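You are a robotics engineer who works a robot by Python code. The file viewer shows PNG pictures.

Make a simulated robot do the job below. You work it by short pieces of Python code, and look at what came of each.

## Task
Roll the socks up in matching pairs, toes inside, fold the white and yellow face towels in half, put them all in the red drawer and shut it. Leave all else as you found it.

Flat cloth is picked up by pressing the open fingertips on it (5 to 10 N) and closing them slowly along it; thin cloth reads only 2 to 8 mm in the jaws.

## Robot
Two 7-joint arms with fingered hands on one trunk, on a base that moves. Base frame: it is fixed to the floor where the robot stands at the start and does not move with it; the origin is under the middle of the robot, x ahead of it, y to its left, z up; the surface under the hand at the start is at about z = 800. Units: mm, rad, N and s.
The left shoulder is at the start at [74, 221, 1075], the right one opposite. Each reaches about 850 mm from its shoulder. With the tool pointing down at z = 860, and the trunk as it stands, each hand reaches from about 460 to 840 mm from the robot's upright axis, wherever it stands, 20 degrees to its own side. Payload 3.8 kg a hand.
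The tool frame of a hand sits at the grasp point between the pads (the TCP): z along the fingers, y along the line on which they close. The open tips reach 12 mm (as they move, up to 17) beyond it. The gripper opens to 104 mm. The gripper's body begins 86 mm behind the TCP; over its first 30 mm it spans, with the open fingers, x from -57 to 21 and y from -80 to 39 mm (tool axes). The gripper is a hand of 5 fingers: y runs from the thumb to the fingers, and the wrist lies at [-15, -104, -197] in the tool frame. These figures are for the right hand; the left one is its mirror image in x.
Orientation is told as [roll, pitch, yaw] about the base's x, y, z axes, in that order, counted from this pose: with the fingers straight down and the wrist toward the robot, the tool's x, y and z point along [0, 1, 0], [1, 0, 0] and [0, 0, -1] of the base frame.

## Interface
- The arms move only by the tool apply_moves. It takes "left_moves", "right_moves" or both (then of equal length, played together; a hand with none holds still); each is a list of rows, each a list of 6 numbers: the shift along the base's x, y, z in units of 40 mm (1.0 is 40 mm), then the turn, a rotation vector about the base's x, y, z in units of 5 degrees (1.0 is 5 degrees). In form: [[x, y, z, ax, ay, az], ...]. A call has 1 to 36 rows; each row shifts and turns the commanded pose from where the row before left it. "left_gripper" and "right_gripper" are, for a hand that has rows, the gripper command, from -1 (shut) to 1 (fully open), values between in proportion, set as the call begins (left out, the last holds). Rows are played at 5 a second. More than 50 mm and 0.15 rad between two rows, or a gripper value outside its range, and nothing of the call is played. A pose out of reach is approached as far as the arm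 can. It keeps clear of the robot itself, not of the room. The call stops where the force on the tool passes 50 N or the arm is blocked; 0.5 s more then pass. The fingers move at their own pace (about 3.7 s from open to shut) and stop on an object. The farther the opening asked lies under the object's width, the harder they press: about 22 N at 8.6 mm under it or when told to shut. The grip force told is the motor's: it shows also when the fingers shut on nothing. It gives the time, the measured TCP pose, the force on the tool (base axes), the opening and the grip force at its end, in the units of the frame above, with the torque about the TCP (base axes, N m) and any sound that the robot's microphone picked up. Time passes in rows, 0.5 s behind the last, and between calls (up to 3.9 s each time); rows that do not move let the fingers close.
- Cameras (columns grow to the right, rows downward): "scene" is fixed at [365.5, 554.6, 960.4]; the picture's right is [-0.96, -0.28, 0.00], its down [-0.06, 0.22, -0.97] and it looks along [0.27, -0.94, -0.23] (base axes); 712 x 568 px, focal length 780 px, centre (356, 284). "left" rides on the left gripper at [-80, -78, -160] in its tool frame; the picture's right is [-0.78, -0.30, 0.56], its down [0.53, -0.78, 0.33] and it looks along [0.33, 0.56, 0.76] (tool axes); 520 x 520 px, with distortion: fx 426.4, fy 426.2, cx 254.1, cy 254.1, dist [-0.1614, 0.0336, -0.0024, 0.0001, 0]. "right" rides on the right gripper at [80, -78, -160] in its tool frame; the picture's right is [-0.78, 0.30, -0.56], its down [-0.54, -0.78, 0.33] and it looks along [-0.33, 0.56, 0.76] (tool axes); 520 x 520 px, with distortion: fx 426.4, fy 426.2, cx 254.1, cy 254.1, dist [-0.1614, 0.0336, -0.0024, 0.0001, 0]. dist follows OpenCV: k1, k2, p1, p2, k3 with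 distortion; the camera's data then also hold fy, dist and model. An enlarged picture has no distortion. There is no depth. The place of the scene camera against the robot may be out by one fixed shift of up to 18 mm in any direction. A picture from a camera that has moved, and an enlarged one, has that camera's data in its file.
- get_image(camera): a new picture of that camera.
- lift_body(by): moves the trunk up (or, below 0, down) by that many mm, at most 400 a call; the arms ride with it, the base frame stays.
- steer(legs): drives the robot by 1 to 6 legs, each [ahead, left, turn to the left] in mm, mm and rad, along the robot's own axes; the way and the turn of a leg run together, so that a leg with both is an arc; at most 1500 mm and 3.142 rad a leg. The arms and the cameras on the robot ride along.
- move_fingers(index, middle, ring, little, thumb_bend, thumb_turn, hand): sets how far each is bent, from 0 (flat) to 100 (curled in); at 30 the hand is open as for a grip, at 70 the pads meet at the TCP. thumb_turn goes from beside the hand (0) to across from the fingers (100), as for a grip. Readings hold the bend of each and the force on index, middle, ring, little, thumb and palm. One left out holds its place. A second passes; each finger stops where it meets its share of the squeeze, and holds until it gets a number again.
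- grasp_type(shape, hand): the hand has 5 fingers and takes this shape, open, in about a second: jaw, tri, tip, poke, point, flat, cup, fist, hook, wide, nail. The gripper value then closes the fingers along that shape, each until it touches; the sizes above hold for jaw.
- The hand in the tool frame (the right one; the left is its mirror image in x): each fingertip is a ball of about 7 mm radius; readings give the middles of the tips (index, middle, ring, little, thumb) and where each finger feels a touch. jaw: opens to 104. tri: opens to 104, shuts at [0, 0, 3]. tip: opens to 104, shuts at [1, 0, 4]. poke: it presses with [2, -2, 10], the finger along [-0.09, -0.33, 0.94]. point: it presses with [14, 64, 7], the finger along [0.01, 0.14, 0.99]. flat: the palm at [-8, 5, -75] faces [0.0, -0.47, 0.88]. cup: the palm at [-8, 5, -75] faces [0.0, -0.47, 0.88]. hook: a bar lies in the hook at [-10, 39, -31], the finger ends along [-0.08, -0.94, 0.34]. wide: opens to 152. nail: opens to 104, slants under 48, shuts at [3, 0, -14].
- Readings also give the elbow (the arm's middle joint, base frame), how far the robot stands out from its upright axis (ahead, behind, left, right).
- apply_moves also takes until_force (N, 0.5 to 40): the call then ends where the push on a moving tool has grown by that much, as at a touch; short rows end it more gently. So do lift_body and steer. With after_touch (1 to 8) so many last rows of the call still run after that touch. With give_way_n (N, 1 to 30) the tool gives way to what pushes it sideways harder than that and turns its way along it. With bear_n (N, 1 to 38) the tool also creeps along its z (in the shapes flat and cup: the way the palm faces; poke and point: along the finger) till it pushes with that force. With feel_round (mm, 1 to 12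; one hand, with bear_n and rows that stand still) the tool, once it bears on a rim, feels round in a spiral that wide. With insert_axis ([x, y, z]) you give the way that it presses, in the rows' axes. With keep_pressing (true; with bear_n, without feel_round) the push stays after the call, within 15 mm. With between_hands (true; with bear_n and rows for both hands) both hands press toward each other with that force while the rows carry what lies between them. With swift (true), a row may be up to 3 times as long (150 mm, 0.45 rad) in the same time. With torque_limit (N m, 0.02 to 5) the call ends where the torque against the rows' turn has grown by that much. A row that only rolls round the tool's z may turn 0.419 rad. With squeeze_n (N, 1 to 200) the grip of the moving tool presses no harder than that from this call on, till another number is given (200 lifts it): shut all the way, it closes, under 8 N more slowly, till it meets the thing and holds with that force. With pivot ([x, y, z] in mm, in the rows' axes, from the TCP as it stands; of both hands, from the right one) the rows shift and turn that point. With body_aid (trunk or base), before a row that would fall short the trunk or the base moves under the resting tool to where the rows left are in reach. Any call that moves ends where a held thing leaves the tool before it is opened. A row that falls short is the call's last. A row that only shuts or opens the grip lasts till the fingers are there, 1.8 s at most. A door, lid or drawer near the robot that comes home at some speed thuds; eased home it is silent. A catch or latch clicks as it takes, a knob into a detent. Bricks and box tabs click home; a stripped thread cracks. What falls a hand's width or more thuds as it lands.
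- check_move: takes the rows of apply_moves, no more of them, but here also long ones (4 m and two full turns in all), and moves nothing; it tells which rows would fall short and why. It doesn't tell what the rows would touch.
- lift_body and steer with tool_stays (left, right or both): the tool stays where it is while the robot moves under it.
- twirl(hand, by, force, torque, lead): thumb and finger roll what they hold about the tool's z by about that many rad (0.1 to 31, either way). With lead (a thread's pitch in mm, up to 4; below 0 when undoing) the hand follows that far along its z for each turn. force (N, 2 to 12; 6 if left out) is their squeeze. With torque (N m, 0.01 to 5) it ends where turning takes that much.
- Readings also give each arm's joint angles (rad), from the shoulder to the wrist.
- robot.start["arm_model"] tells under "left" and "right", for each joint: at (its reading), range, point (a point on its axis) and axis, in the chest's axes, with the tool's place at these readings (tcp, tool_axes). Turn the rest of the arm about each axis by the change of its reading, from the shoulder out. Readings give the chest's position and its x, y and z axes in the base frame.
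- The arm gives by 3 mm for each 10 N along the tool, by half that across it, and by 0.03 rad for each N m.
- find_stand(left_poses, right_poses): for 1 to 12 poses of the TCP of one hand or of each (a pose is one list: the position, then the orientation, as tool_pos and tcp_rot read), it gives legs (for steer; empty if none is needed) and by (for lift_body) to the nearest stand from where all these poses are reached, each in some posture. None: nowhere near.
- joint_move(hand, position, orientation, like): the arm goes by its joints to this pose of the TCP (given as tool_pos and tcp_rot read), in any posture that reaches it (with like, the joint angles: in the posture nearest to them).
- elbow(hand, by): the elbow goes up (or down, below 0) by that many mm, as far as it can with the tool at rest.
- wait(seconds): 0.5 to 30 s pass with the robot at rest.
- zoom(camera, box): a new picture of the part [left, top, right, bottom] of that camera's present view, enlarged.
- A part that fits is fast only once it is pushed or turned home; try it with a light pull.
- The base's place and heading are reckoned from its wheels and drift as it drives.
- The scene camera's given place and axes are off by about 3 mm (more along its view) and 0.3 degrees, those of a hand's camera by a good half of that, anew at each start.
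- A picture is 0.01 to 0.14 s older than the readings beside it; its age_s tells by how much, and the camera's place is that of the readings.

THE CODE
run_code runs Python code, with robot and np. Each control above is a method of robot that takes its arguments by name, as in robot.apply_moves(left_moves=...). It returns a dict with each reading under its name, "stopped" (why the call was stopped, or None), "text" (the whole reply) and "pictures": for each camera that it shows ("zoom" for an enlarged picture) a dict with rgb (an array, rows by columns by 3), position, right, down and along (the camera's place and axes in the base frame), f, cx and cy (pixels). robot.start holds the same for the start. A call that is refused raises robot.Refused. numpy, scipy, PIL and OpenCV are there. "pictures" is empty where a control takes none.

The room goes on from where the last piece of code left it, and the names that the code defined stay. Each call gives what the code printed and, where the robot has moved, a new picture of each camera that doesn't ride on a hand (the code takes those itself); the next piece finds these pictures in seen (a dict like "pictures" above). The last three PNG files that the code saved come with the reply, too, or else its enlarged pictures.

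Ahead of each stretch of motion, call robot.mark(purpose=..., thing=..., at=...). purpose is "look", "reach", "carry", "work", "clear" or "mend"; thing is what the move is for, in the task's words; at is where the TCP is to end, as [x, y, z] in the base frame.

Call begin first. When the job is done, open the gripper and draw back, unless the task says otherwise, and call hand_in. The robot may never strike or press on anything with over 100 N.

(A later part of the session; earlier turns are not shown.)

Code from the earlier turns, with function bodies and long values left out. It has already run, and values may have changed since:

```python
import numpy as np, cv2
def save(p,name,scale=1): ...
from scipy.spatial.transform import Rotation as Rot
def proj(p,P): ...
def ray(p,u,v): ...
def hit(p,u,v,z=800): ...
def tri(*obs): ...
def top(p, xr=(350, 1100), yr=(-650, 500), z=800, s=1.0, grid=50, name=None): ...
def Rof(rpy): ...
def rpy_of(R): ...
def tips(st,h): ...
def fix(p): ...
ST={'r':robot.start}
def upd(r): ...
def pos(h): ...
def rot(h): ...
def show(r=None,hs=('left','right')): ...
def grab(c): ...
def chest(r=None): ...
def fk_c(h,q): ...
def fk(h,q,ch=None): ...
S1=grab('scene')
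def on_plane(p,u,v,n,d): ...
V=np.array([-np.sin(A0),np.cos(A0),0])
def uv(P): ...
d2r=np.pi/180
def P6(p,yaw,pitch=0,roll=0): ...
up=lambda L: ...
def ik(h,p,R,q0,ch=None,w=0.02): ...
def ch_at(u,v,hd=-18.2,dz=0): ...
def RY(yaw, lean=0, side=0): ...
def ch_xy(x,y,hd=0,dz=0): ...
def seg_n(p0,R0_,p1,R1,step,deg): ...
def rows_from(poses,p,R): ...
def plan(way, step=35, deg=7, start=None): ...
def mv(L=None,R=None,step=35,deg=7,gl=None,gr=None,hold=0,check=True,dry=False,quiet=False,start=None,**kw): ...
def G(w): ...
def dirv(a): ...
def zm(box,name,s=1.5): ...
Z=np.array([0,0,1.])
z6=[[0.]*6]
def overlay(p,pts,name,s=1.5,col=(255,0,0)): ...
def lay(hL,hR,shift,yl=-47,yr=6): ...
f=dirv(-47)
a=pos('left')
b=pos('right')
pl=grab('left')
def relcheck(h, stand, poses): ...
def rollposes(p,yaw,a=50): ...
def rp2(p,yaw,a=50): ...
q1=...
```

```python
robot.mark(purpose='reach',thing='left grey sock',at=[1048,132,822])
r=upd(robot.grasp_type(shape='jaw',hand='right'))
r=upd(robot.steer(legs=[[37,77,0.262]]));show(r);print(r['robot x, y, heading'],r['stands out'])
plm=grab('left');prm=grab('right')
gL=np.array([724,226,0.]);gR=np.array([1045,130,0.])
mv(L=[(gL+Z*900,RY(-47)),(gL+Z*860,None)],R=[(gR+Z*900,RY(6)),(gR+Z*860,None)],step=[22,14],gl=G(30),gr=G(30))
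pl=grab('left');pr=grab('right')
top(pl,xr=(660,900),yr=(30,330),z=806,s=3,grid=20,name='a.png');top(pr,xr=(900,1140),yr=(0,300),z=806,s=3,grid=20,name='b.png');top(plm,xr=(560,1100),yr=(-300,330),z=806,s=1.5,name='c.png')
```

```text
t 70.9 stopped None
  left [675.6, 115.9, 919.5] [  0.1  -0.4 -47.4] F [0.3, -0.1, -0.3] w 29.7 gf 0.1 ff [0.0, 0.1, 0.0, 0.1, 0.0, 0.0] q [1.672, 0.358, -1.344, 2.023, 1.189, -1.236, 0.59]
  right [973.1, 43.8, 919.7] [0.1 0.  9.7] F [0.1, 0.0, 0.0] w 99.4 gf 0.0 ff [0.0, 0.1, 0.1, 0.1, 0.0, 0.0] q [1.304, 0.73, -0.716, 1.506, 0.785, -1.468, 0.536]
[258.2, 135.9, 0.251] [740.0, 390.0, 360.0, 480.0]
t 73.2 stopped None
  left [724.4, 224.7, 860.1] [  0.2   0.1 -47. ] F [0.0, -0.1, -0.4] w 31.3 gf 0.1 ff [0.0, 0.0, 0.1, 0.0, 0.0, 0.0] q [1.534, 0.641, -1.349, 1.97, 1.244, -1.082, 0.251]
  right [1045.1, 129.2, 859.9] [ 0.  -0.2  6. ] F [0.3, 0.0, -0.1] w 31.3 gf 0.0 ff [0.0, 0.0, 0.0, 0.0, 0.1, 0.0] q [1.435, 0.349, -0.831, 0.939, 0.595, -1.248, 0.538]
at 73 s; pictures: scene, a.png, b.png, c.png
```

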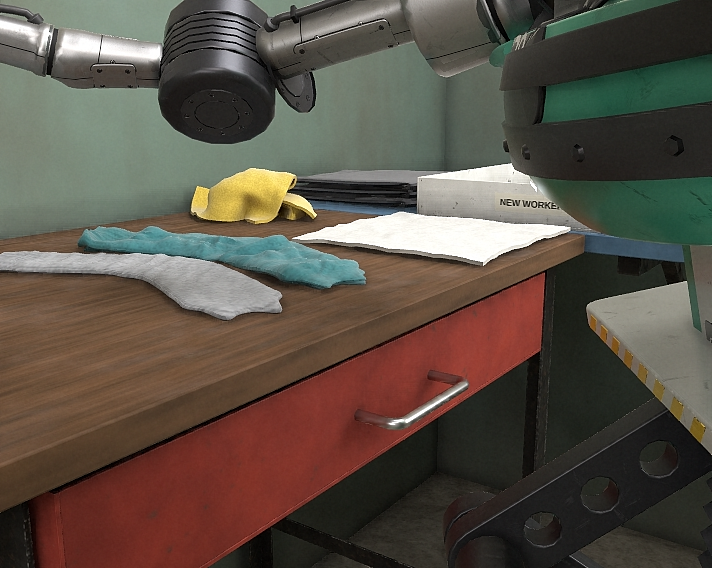

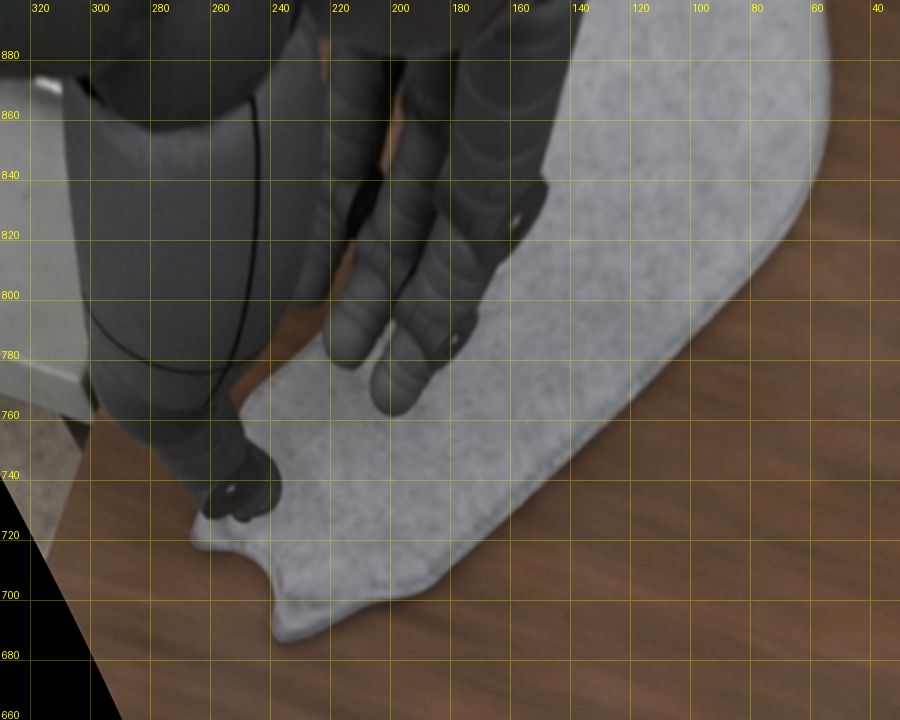

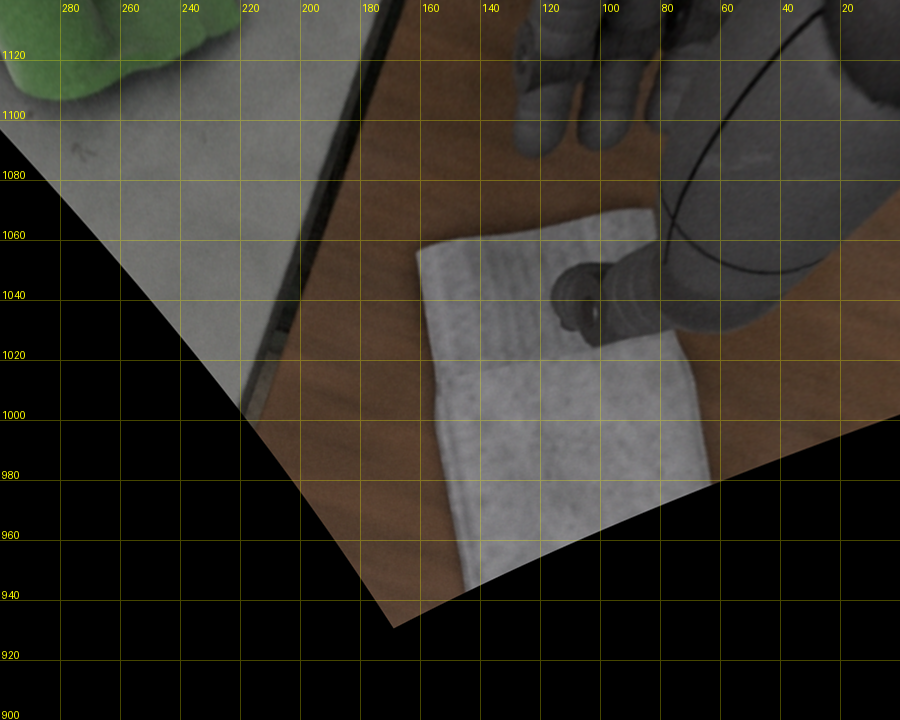

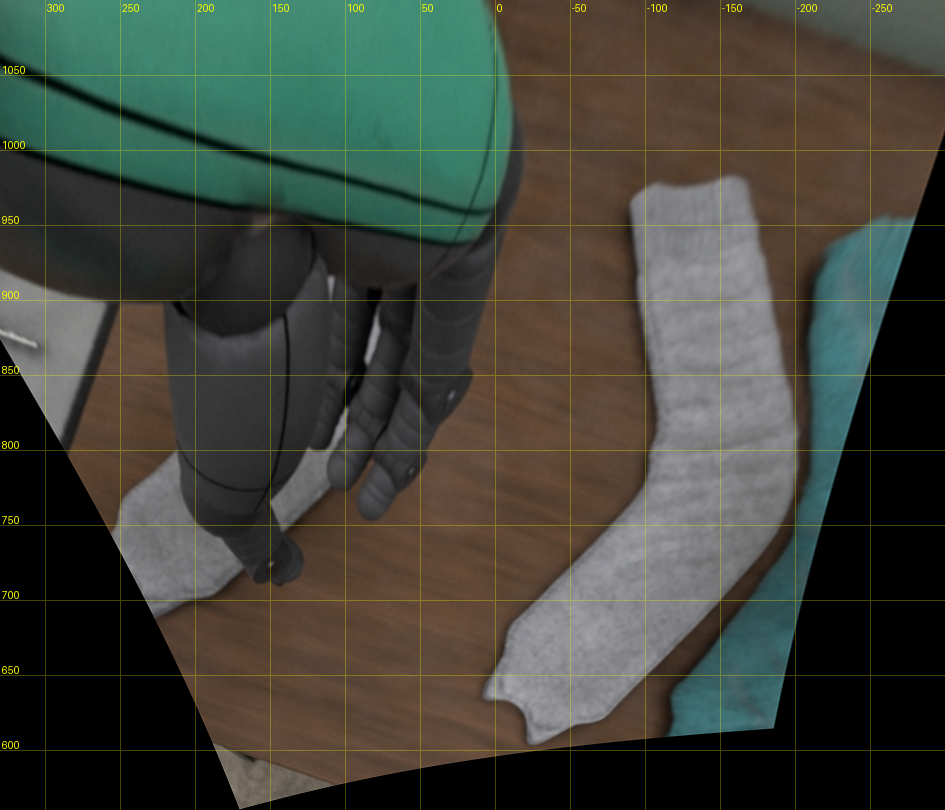

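```python
gL=np.array([725.5,221.5,0.]);gR=np.array([1049,126,0.])
mv(L=[(gL+Z*830,RY(-47)),(gL+Z*818,None)],R=[(gR+Z*830,RY(6)),(gR+Z*819,None)],step=[16,7],quiet=True)
r=upd(robot.apply_moves(left_moves=z6*5,right_moves=z6*5,bear_n=5));show(r)
dl=list(dirv(-47)*2.7/40)+[0,0,0];dr=list(-dirv(6)*2.7/40)+[0,0,0]
r=upd(robot.apply_moves(left_moves=[dl]*5+z6*3,right_moves=[dr]*5+z6*3,bear_n=5,left_gripper=-1,right_gripper=-1,squeeze_n=14));show(r)
hL=pos('left');hR=pos('right')
pl=grab('left');pr=grab('right');save(pl,'l.png',1.6);save(pr,'r.png',1.6)
```

```text
t 76.1 stopped None
  left [725.1, 220.8, 811.6] [ -0.3  -0.5 -47. ] F [0.1, 0.3, 4.9] w 30.5 gf 0.0 ff [0.0, 0.0, 0.0, 0.0, 0.0, 0.0] q [1.443, 0.632, -1.395, 1.937, 1.154, -0.997, 0.239]
  right [1048.3, 126.1, 812.7] [0.  0.2 6.1] F [0.3, -0.3, 5.5] w 29.7 gf 0.1 ff [0.1, 0.0, 0.0, 0.0, 0.1, 0.0] q [1.382, 0.325, -0.834, 0.86, 0.576, -1.15, 0.524]
t 78.3 stopped None
  left [733.4, 211.2, 812.0] [ -0.3  -0.3 -47. ] F [-0.1, 0.0, 4.0] w 0.0 gf 14.0 ff [0.0, 0.0, 0.0, 0.1, 0.0, 0.1] q [1.45, 0.586, -1.395, 1.895, 1.152, -1.005, 0.239]
  right [1034.3, 125.0, 813.6] [0.  0.1 6. ] F [-0.7, 0.7, 5.1] w 0.0 gf 13.9 ff [0.1, 1.3, 0.0, 0.0, 0.0, 0.1] q [1.337, 0.374, -0.831, 0.988, 0.565, -1.196, 0.571]
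at 79 s; pictures: scene, l.png, r.png
```

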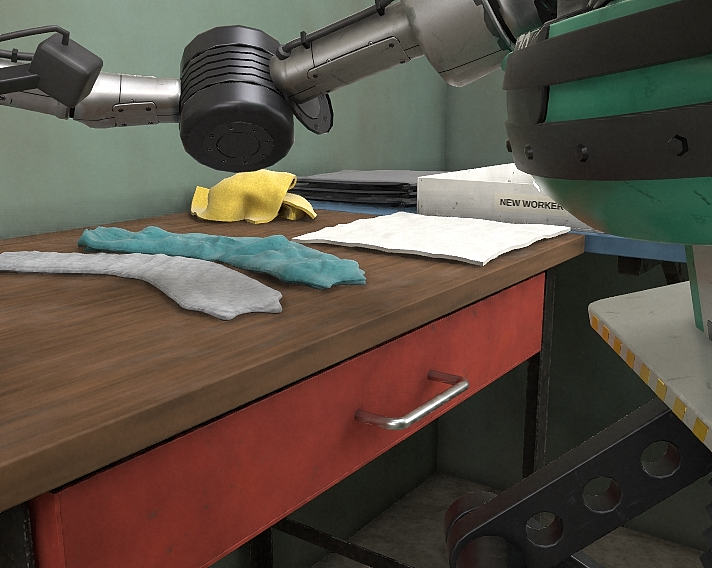

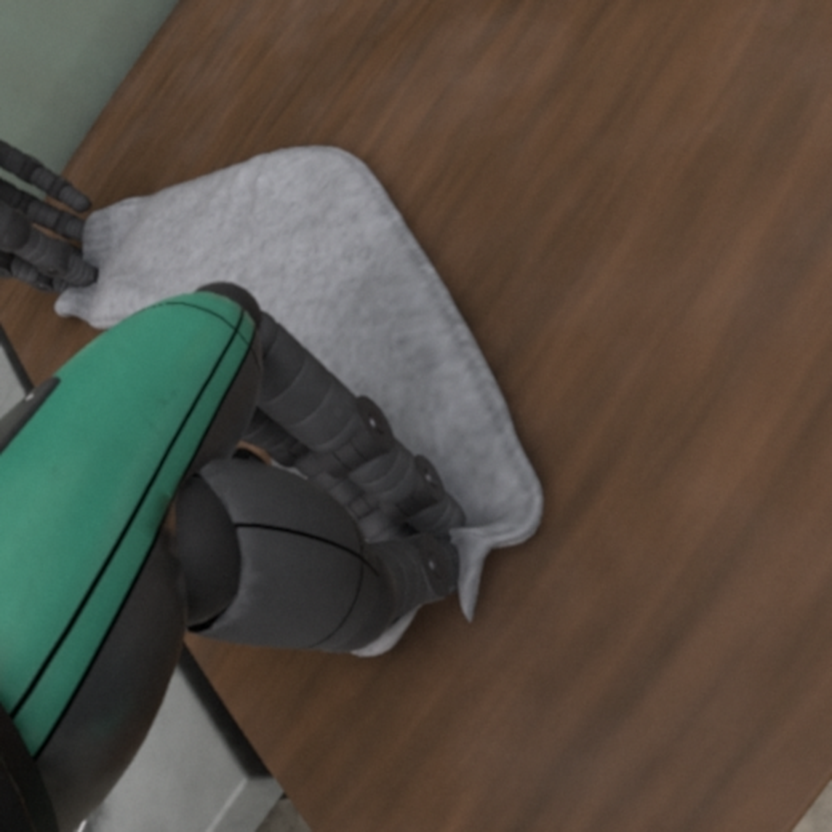

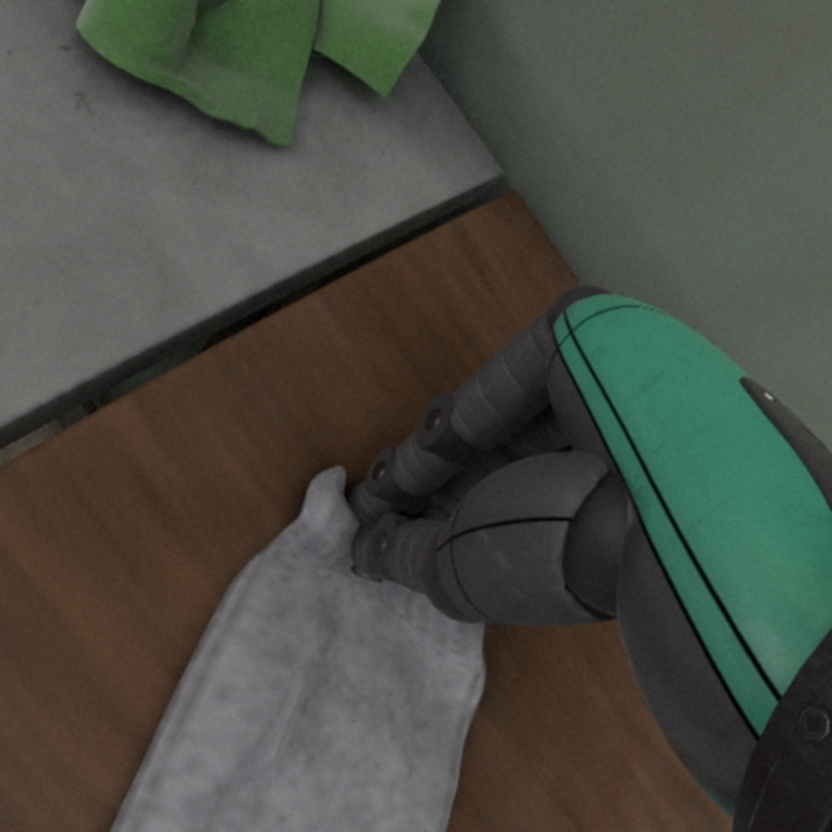

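```python
robot.mark(purpose='carry',thing='left grey sock',at=[641,-38,822])
mv(L=[(hL+Z*30-V*5,RY(-47)),(hL+Z*150-V*50,None)],R=[(hR+Z*30-V*5,RY(6)),(hR+Z*150-V*50,None)],step=[10,22])
pl=grab('left');pr=grab('right');save(pl,'l.png',1.6);save(pr,'r.png',1.6)
print(uv(hit(S1,437,472,0)))
```

```text
t 81.2 stopped None
  left [718.1, 163.8, 960.0] [ -0.1   0.1 -47. ] F [0.3, -0.4, -0.5] w 0.0 gf 13.8 ff [0.0, 0.0, 0.0, 0.0, 0.1, 0.1] q [1.7, 0.429, -1.236, 1.902, 1.344, -1.278, 0.387]
  right [1020.3, 76.4, 960.0] [0.1 0.3 6. ] F [0.2, 0.0, 0.0] w 0.0 gf 3.0 ff [0.0, 0.1, 0.0, 0.0, 0.1, 0.1] q [1.494, 0.492, -0.714, 1.168, 0.663, -1.501, 0.482]
[ 1088.9 -1081.7     0. ]
at 82 s; pictures: scene, l.png, r.png
```

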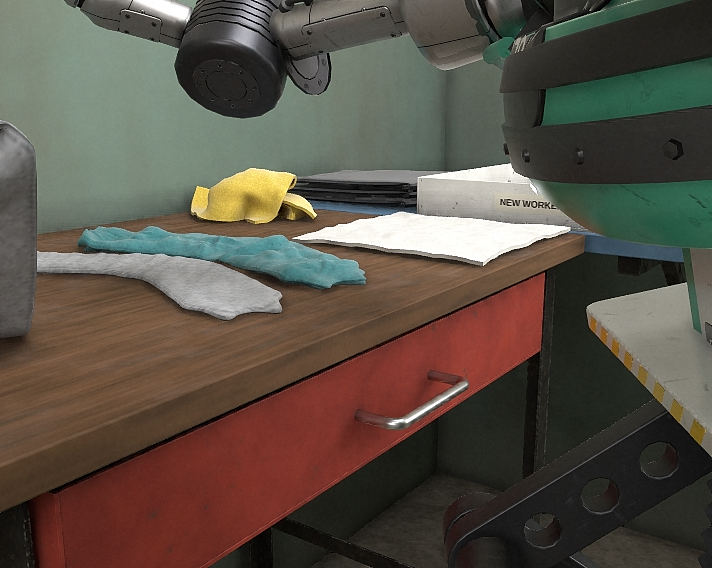

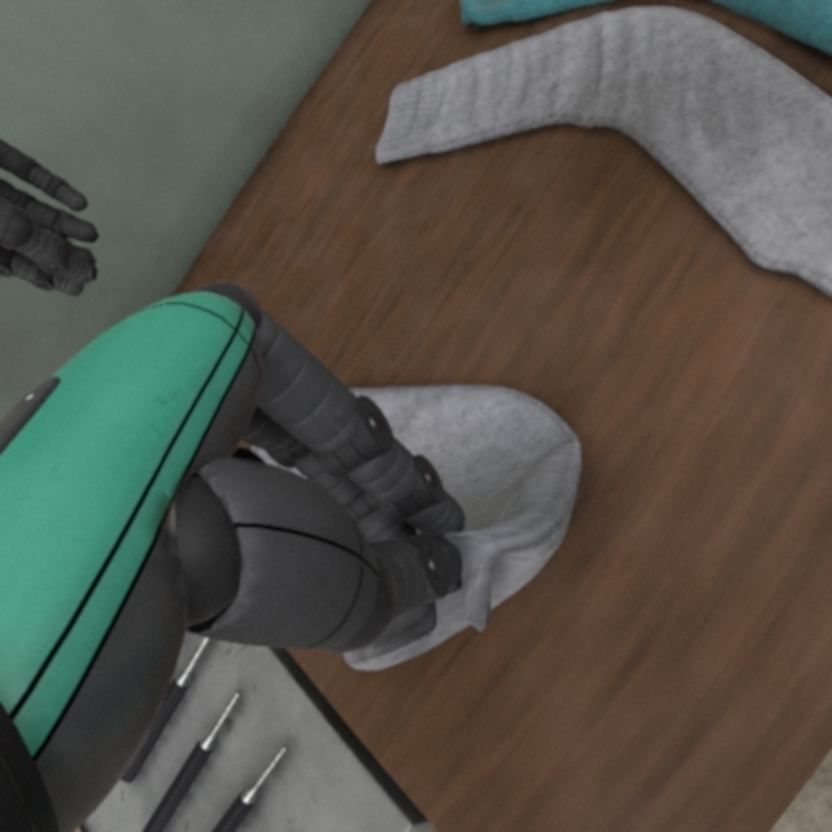

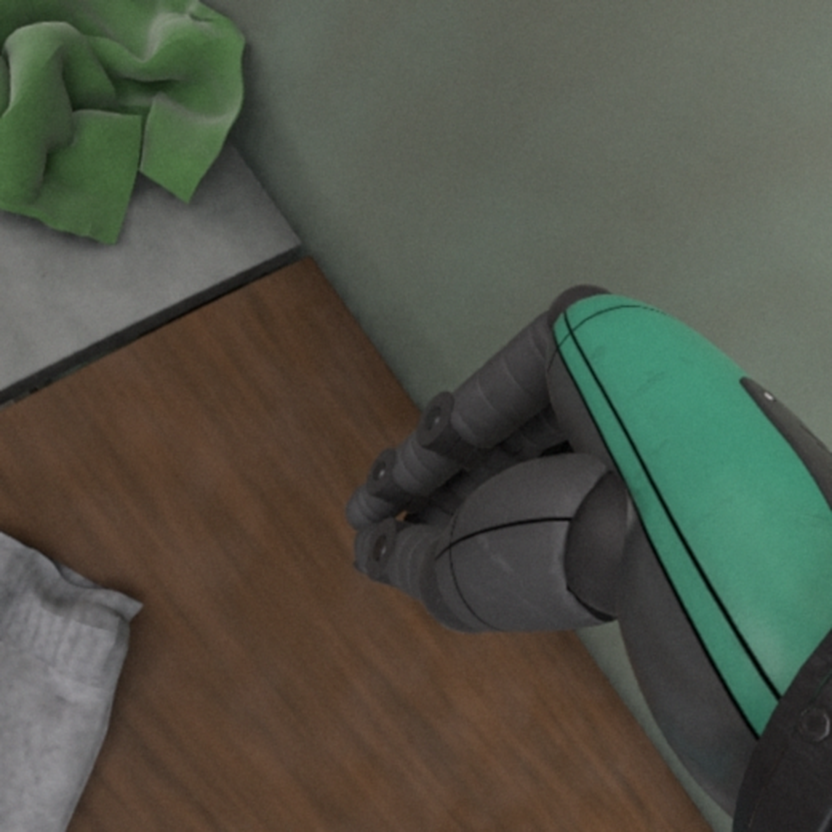

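```python
top(pl,xr=(660,1100),yr=(-50,330),z=806,s=2,grid=20,name='a.png');top(pr,xr=(860,1100),yr=(0,300),z=806,s=3,grid=20,name='b.png')
```

```text
at 82 s; pictures: a.png, b.png
```

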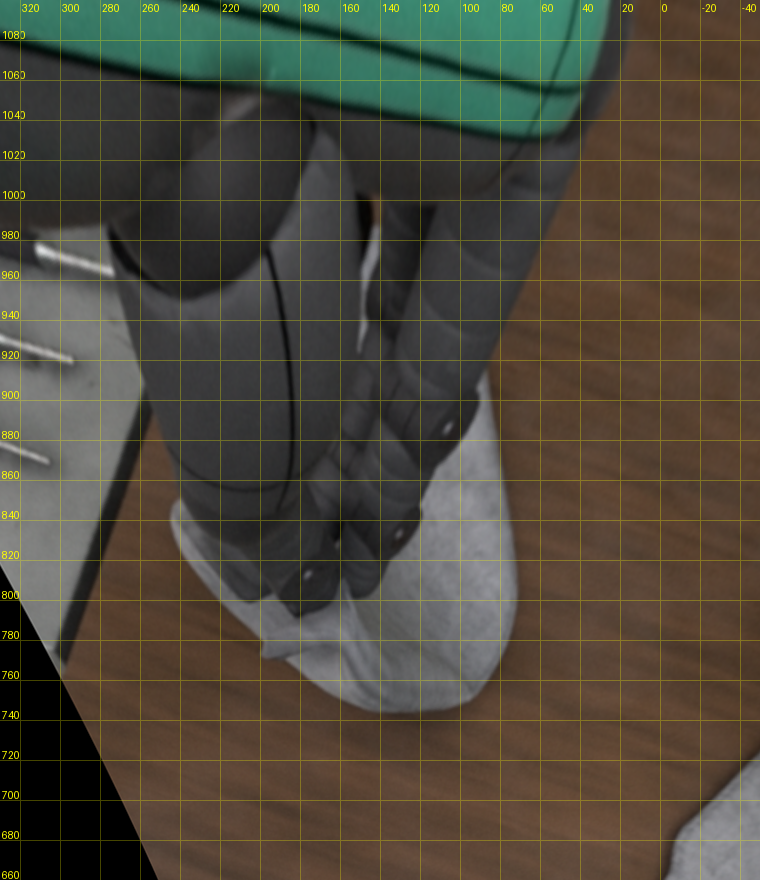

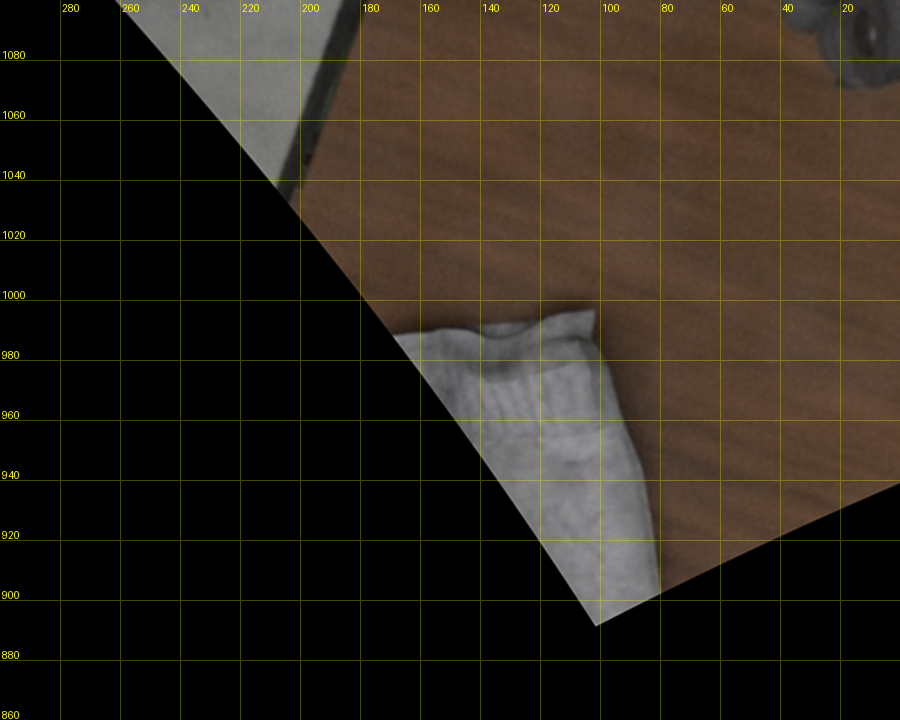

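```python
robot.mark(purpose='mend',thing='cuff of the left grey sock',at=[964,139,813])
gR=np.array([964,139,0.])
mv(R=[(gR+Z*860,RY(9)),(gR+Z*830,None),(gR+Z*818,None)],step=[25,15,7],gr=G(38),quiet=True)
r=upd(robot.apply_moves(right_moves=z6*5,bear_n=6));show(r,['right'])
r=upd(robot.apply_moves(right_moves=z6*10,bear_n=6,right_gripper=-1,squeeze_n=18));show(r,['right'])
pr0=grab('right');save(pr0,'r0.png',1.6)
b=pos('right')
robot.mark(purpose='carry',thing='left grey sock',at=[945,-130,822])
mv(R=[(b+Z*25,RY(9)),(np.array([1003,78,960]),RY(6))],step=[9,20],hold=1)
pl=grab('left');pr=grab('right');save(pl,'l.png',1.6);save(pr,'r.png',1.6)
```

```text
t 85.4 stopped None
  right [963.7, 139.5, 813.0] [ 0.  -0.4  9. ] F [-0.4, -1.1, 7.4] w 38.9 gf 0.2 ff [0.0, 0.1, 0.0, 0.0, 0.0, 0.0] q [1.178, 0.508, -0.822, 1.419, 0.538, -1.339, 0.705]
t 89.4 stopped None
  right [963.7, 139.8, 813.5] [-0.1 -0.4  9. ] F [-1.1, -0.7, 6.8] w 0.0 gf 19.0 ff [0.1, 0.0, 0.1, 0.1, 0.0, 0.0] q [1.178, 0.508, -0.82, 1.421, 0.536, -1.342, 0.705]
t 92.7 stopped None
  right [1003.2, 77.3, 955.2] [0.  0.4 6.1] F [0.1, 0.1, -0.3] w 0.0 gf 18.0 ff [0.0, 0.0, 0.0, 0.1, 0.0, 0.1] q [1.44, 0.524, -0.693, 1.276, 0.66, -1.539, 0.515]
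at 93 s; pictures: scene, r0.png, l.png, r.png
```

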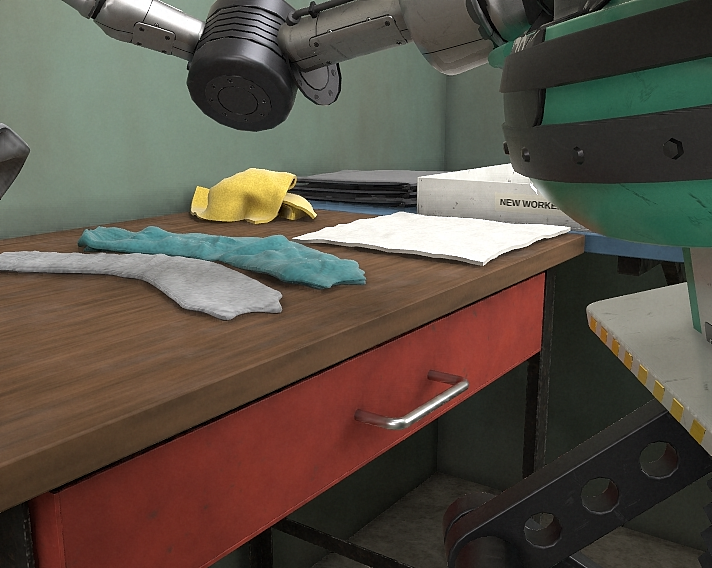

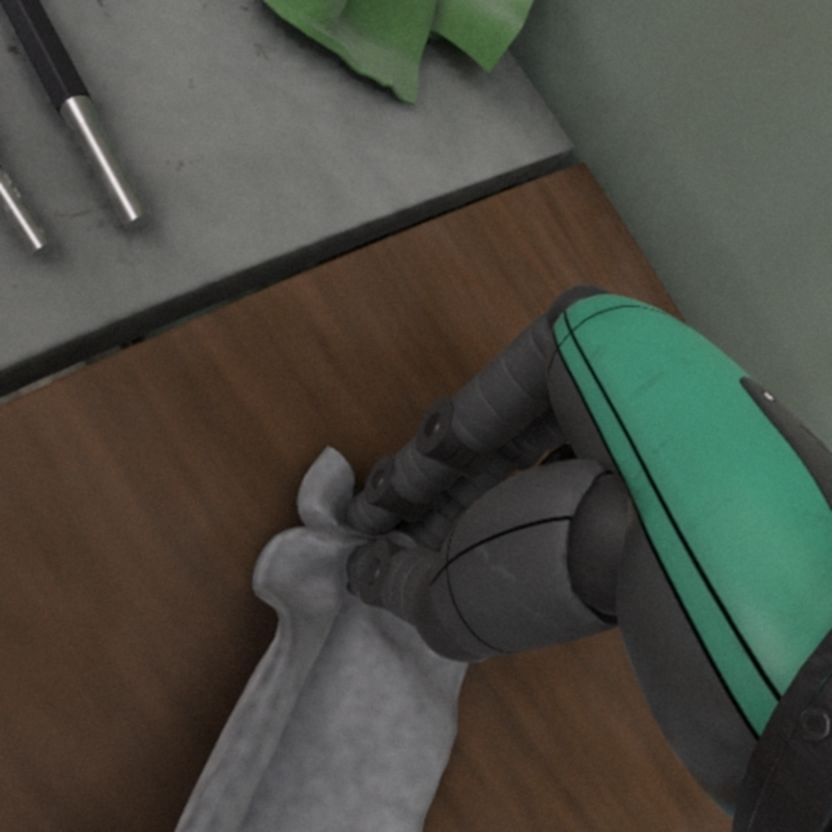

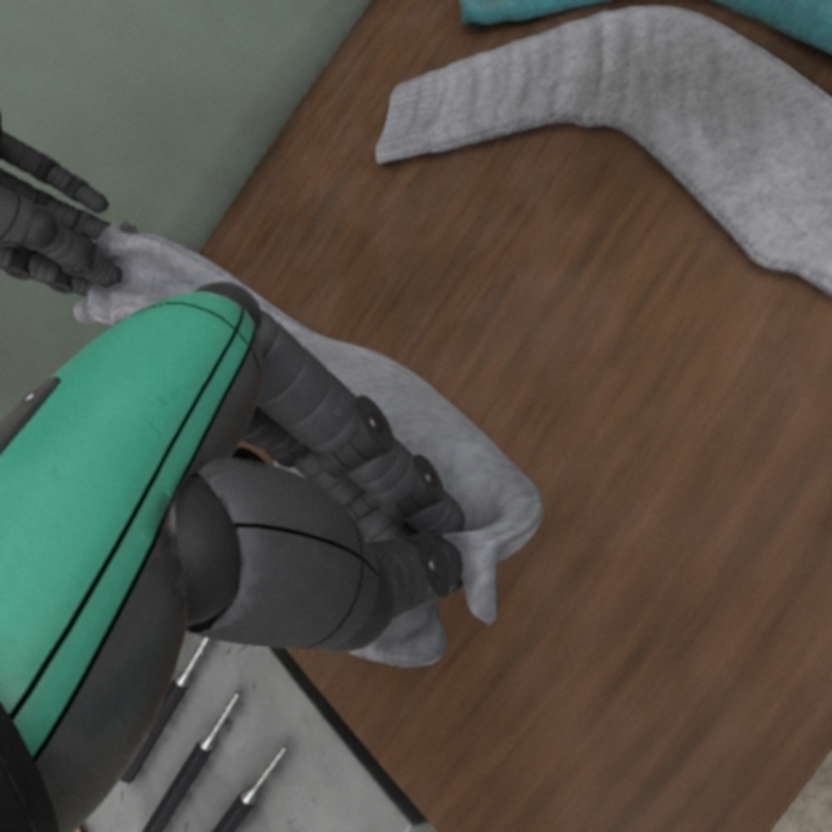

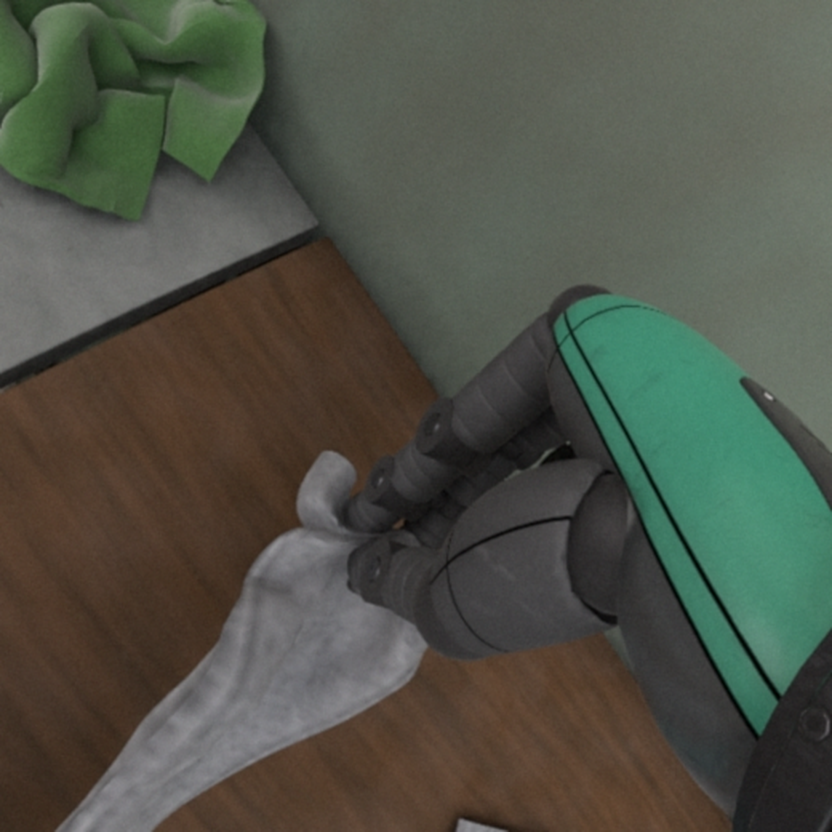

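```python
r=upd(robot.steer(legs=[[-98,-146,0]]));show(r);print(r['robot x, y, heading'],r['stands out'])
pl=grab('left');pr=grab('right');save(pl,'l.png',1.6);top(pl,xr=(560,1000),yr=(-330,100),z=806,s=2,grid=20,name='a.png');z=zm([0,80,330,340],'z.png')
```

```text
t 95.2 stopped None
  left [659.9, -5.7, 959.1] [  0.    0.2 -47.2] F [0.4, -0.3, -0.2] w 0.0 gf 14.0 ff [0.1, 0.0, 0.0, 0.0, 0.0, 0.1] q [1.7, 0.429, -1.237, 1.901, 1.342, -1.278, 0.386]
  right [944.1, -93.8, 955.1] [0.  0.4 5.9] F [0.0, 0.1, -0.3] w 0.0 gf 18.0 ff [0.1, 0.1, 0.1, 0.1, 0.1, 0.0] q [1.44, 0.524, -0.693, 1.276, 0.66, -1.539, 0.515]
[201.3, -33.4, 0.252] [750.0, 360.0, 380.0, 430.0]
at 96 s; pictures: scene, l.png, a.png, z.png
```

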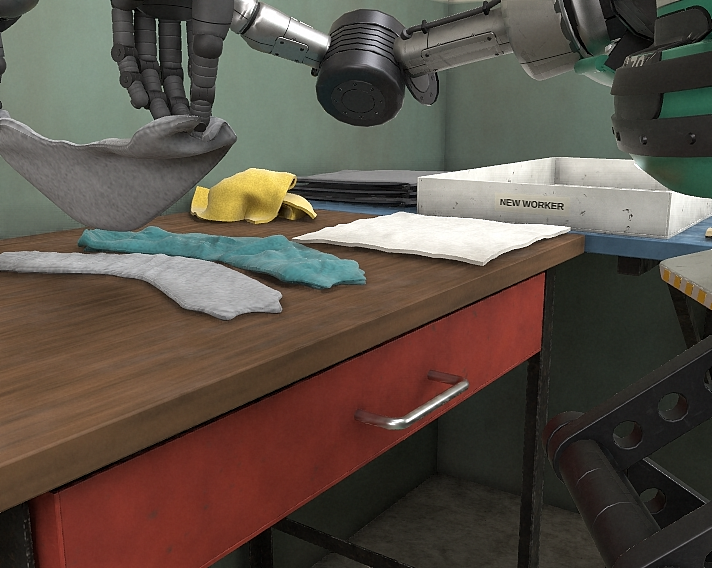

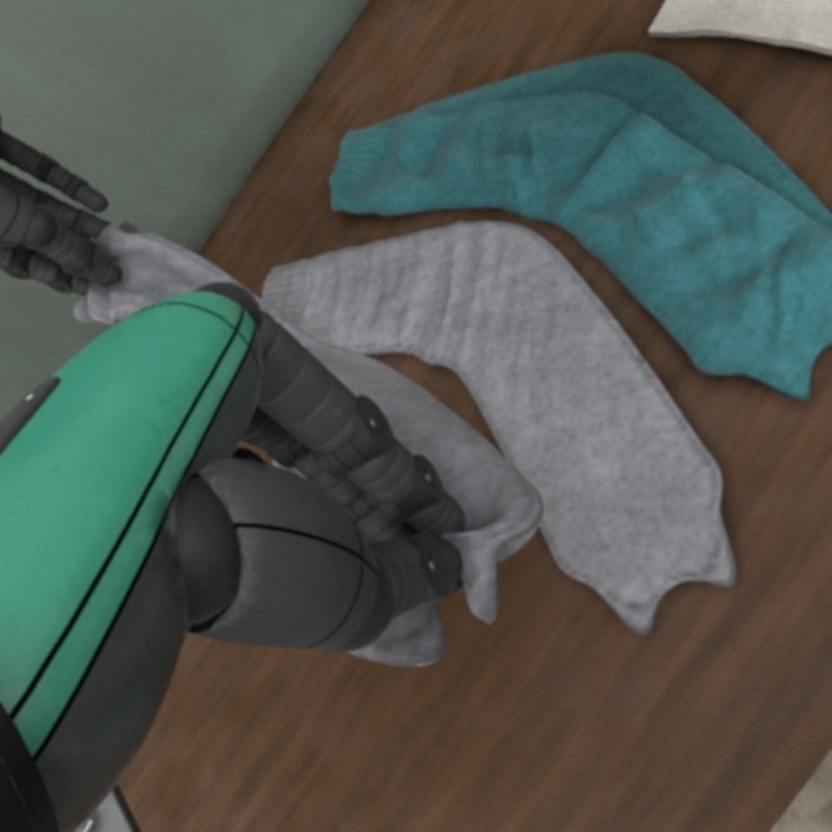

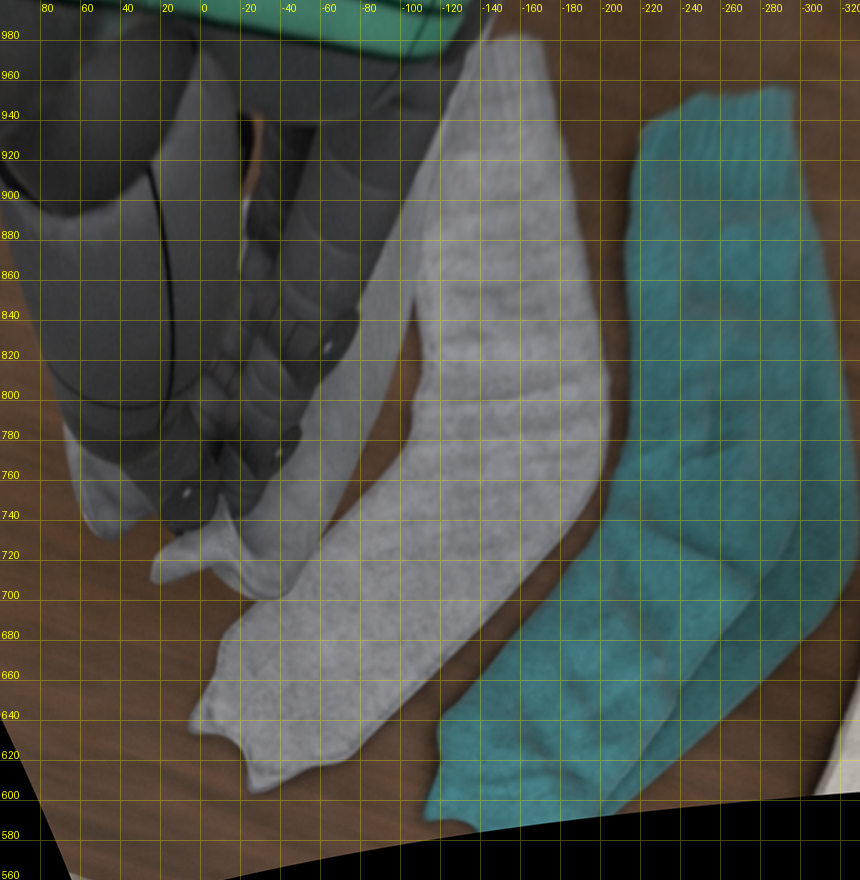

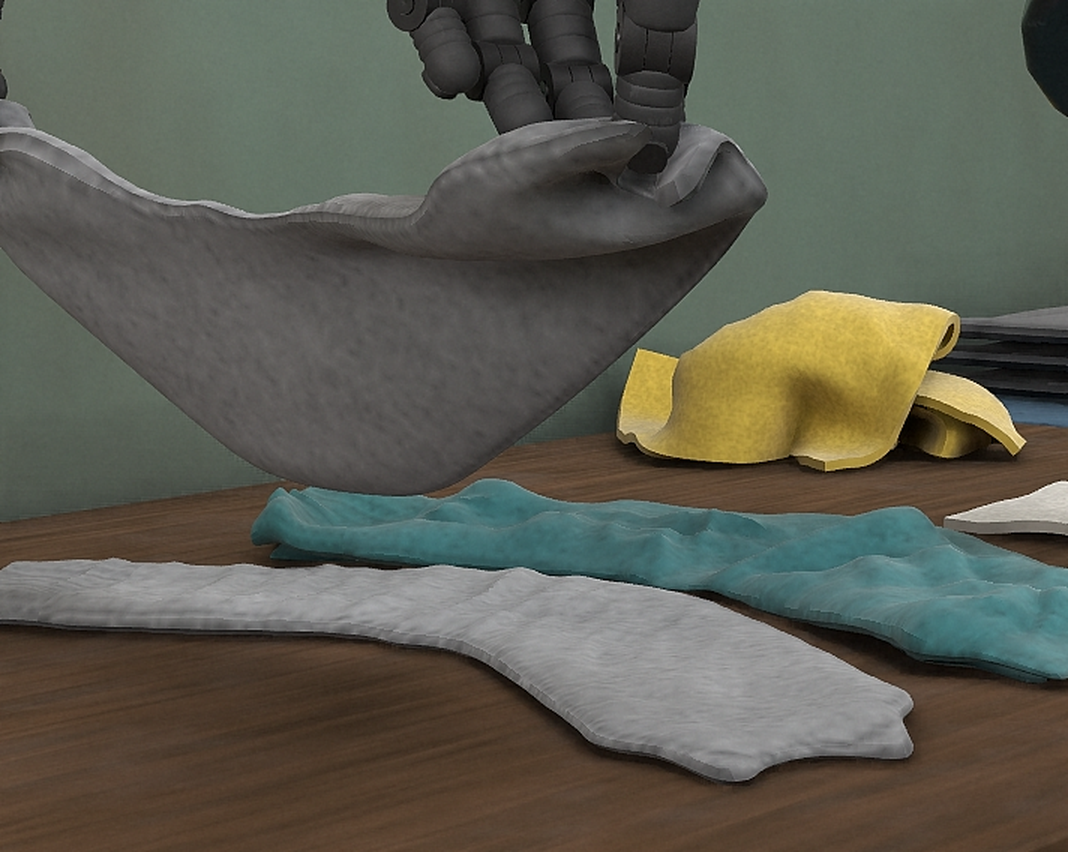

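```python
fL=np.array([640,-39,0.]);fR=np.array([920,-133,0.]);n=-np.array([0.32,0.947,0])
mv(L=[(fL+n*96+Z*940,RY(-47)),(fL+n*98+Z*918,None),(fL+n*48+Z*872,None),(fL+Z*823,None)],R=[(fR+n*96+Z*938,RY(6)),(fR+n*98+Z*918,None),(fR+n*48+Z*872,None),(fR+Z*823,None)],step=[20,8,12,11],hold=1)
pl=grab('left');pr=grab('right');save(pl,'l.png',1.6);save(pr,'r.png',1.6);z=zm([0,160,330,340],'z.png')
```

```text
t 101.3 stopped None
  left [640.2, -39.2, 822.8] [  0.   -0.1 -47.2] F [0.0, -0.3, -0.3] w 0.0 gf 14.0 ff [0.0, 0.0, 0.0, 0.1, 0.0, 0.0] q [1.541, 0.407, -1.496, 1.951, 1.031, -1.056, 0.531]
  right [919.8, -133.5, 823.9] [ 0.  -0.2  6. ] F [0.1, -0.1, 0.0] w 0.0 gf 17.9 ff [0.0, 0.0, 0.1, 0.1, 0.1, 0.0] q [1.089, 0.684, -0.66, 1.478, 0.621, -1.328, 0.581]
at 101 s; pictures: scene, l.png, r.png, z.png
```

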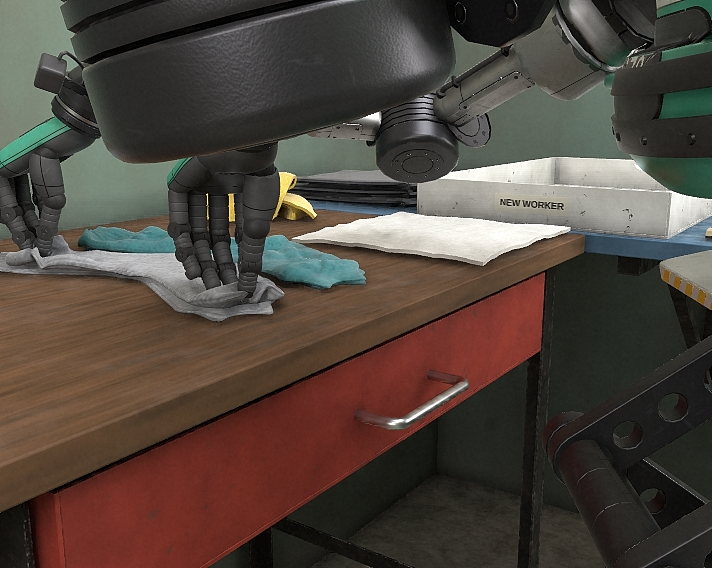

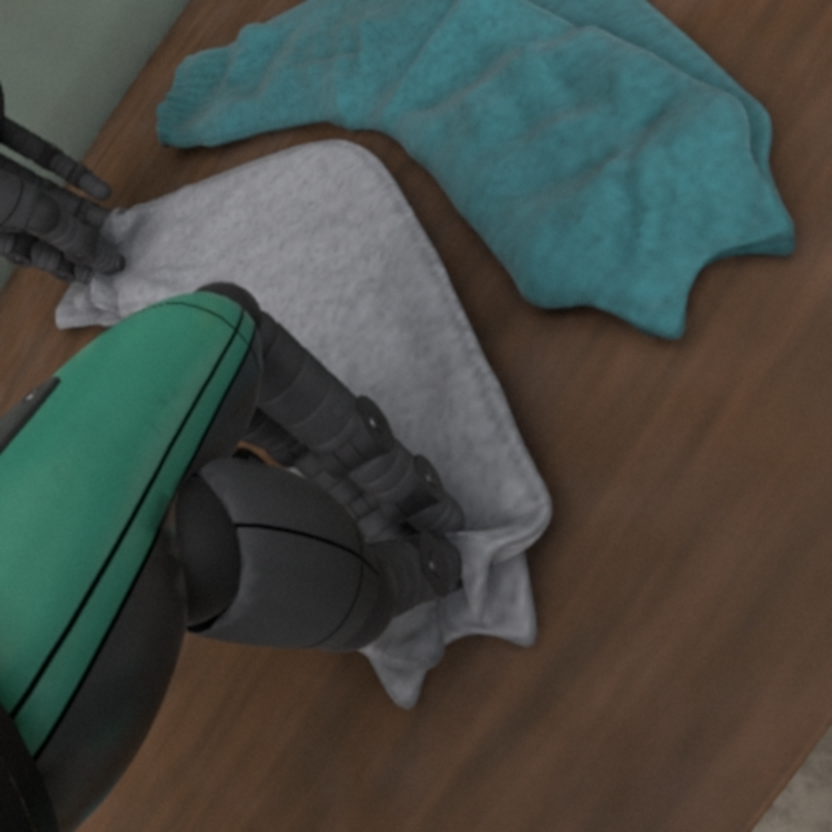

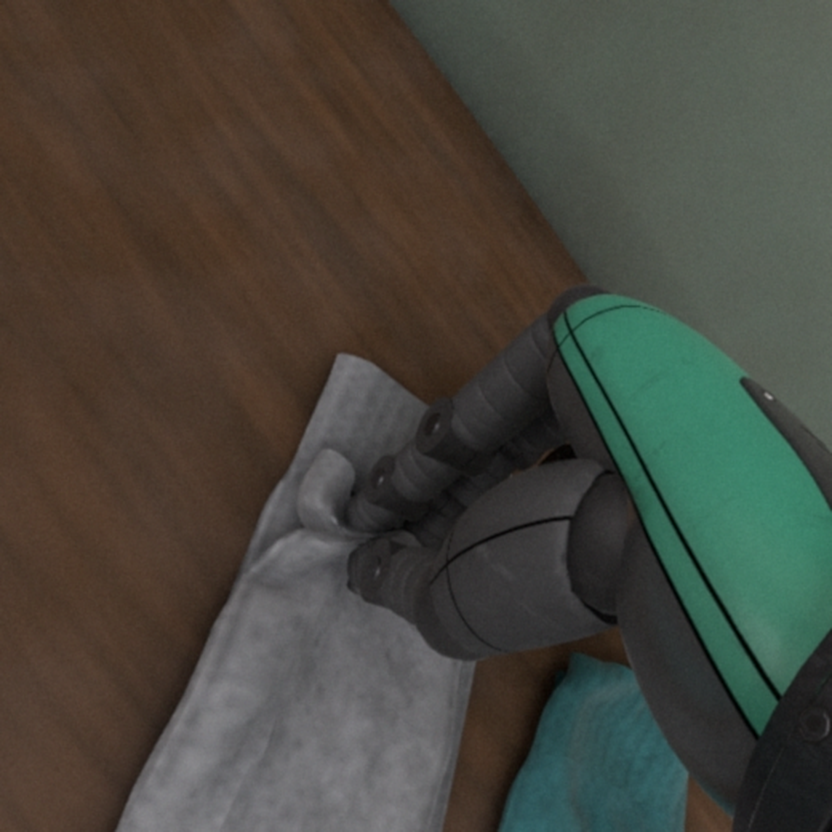

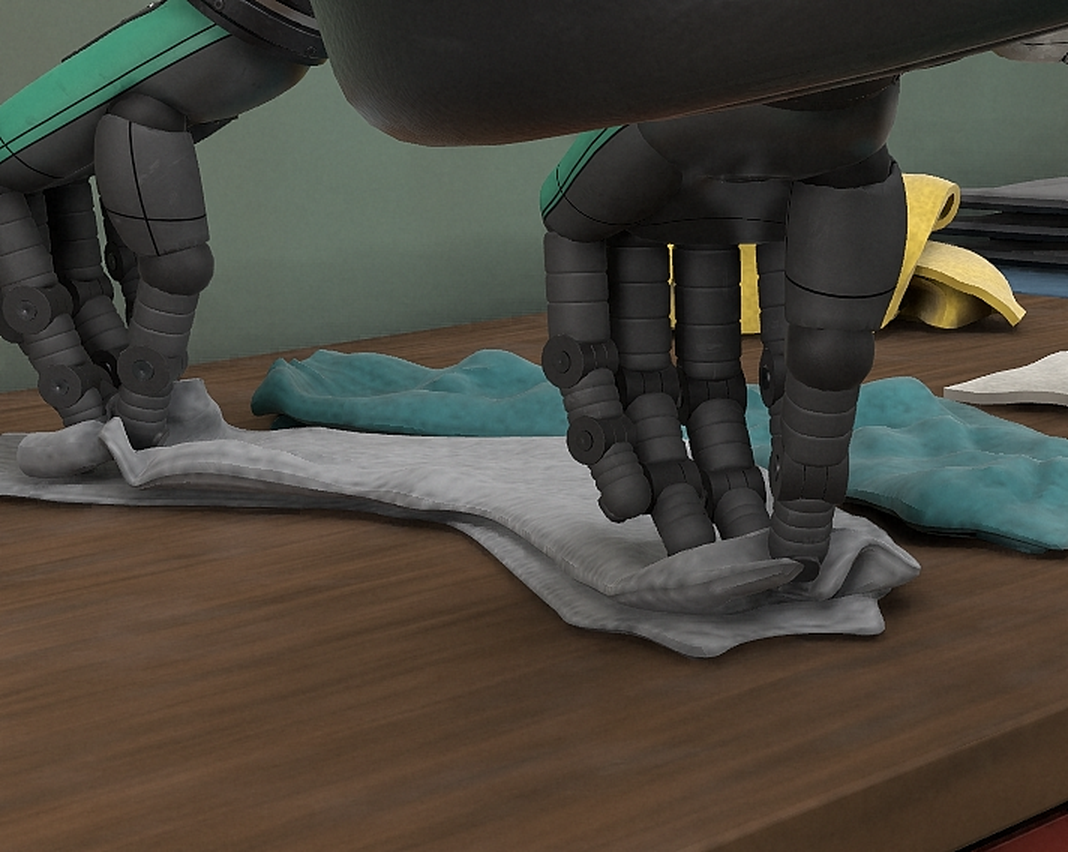

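```python
robot.mark(purpose='clear',thing='grey socks',at=[600,20,900])
a=pos('left')*[1,1,0];b=pos('right')*[1,1,0];g=dirv(6)
mv(L=[(a+Z*817,RY(-47))],R=[(b+Z*818,RY(6))],step=4,quiet=True)
mv(L=[(a-f*18+Z*817,RY(-47)),(a-f*20+Z*850,None),(a-f*40+Z*890,None)],R=[(b+g*19+Z*818,RY(6)),(b+g*21+Z*850,None),(b+np.array([-10,-10,900]),None)],step=[2.7,12,22],gl=G(34),gr=G(38))
pl=grab('left');pr=grab('right');save(pl,'l.png',1.6);save(pr,'r.png',1.6);z=zm([0,160,330,340],'z.png')
```

```text
t 105.4 stopped None
  left [612.3, -10.4, 889.8] [  0.1   0.3 -47.2] F [0.3, -0.2, 0.0] w 34.8 gf 0.1 ff [0.1, 0.0, 0.0, 0.0, 0.0, 0.0] q [1.632, 0.52, -1.389, 2.11, 1.178, -1.169, 0.543]
  right [909.5, -144.0, 900.0] [ 0.1 -0.3  5.9] F [0.3, 0.1, -0.3] w 38.9 gf 0.1 ff [0.0, 0.2, 0.0, 0.1, 0.0, 0.1] q [1.178, 0.714, -0.599, 1.552, 0.684, -1.491, 0.552]
at 105 s; pictures: scene, l.png, r.png, z.png
```

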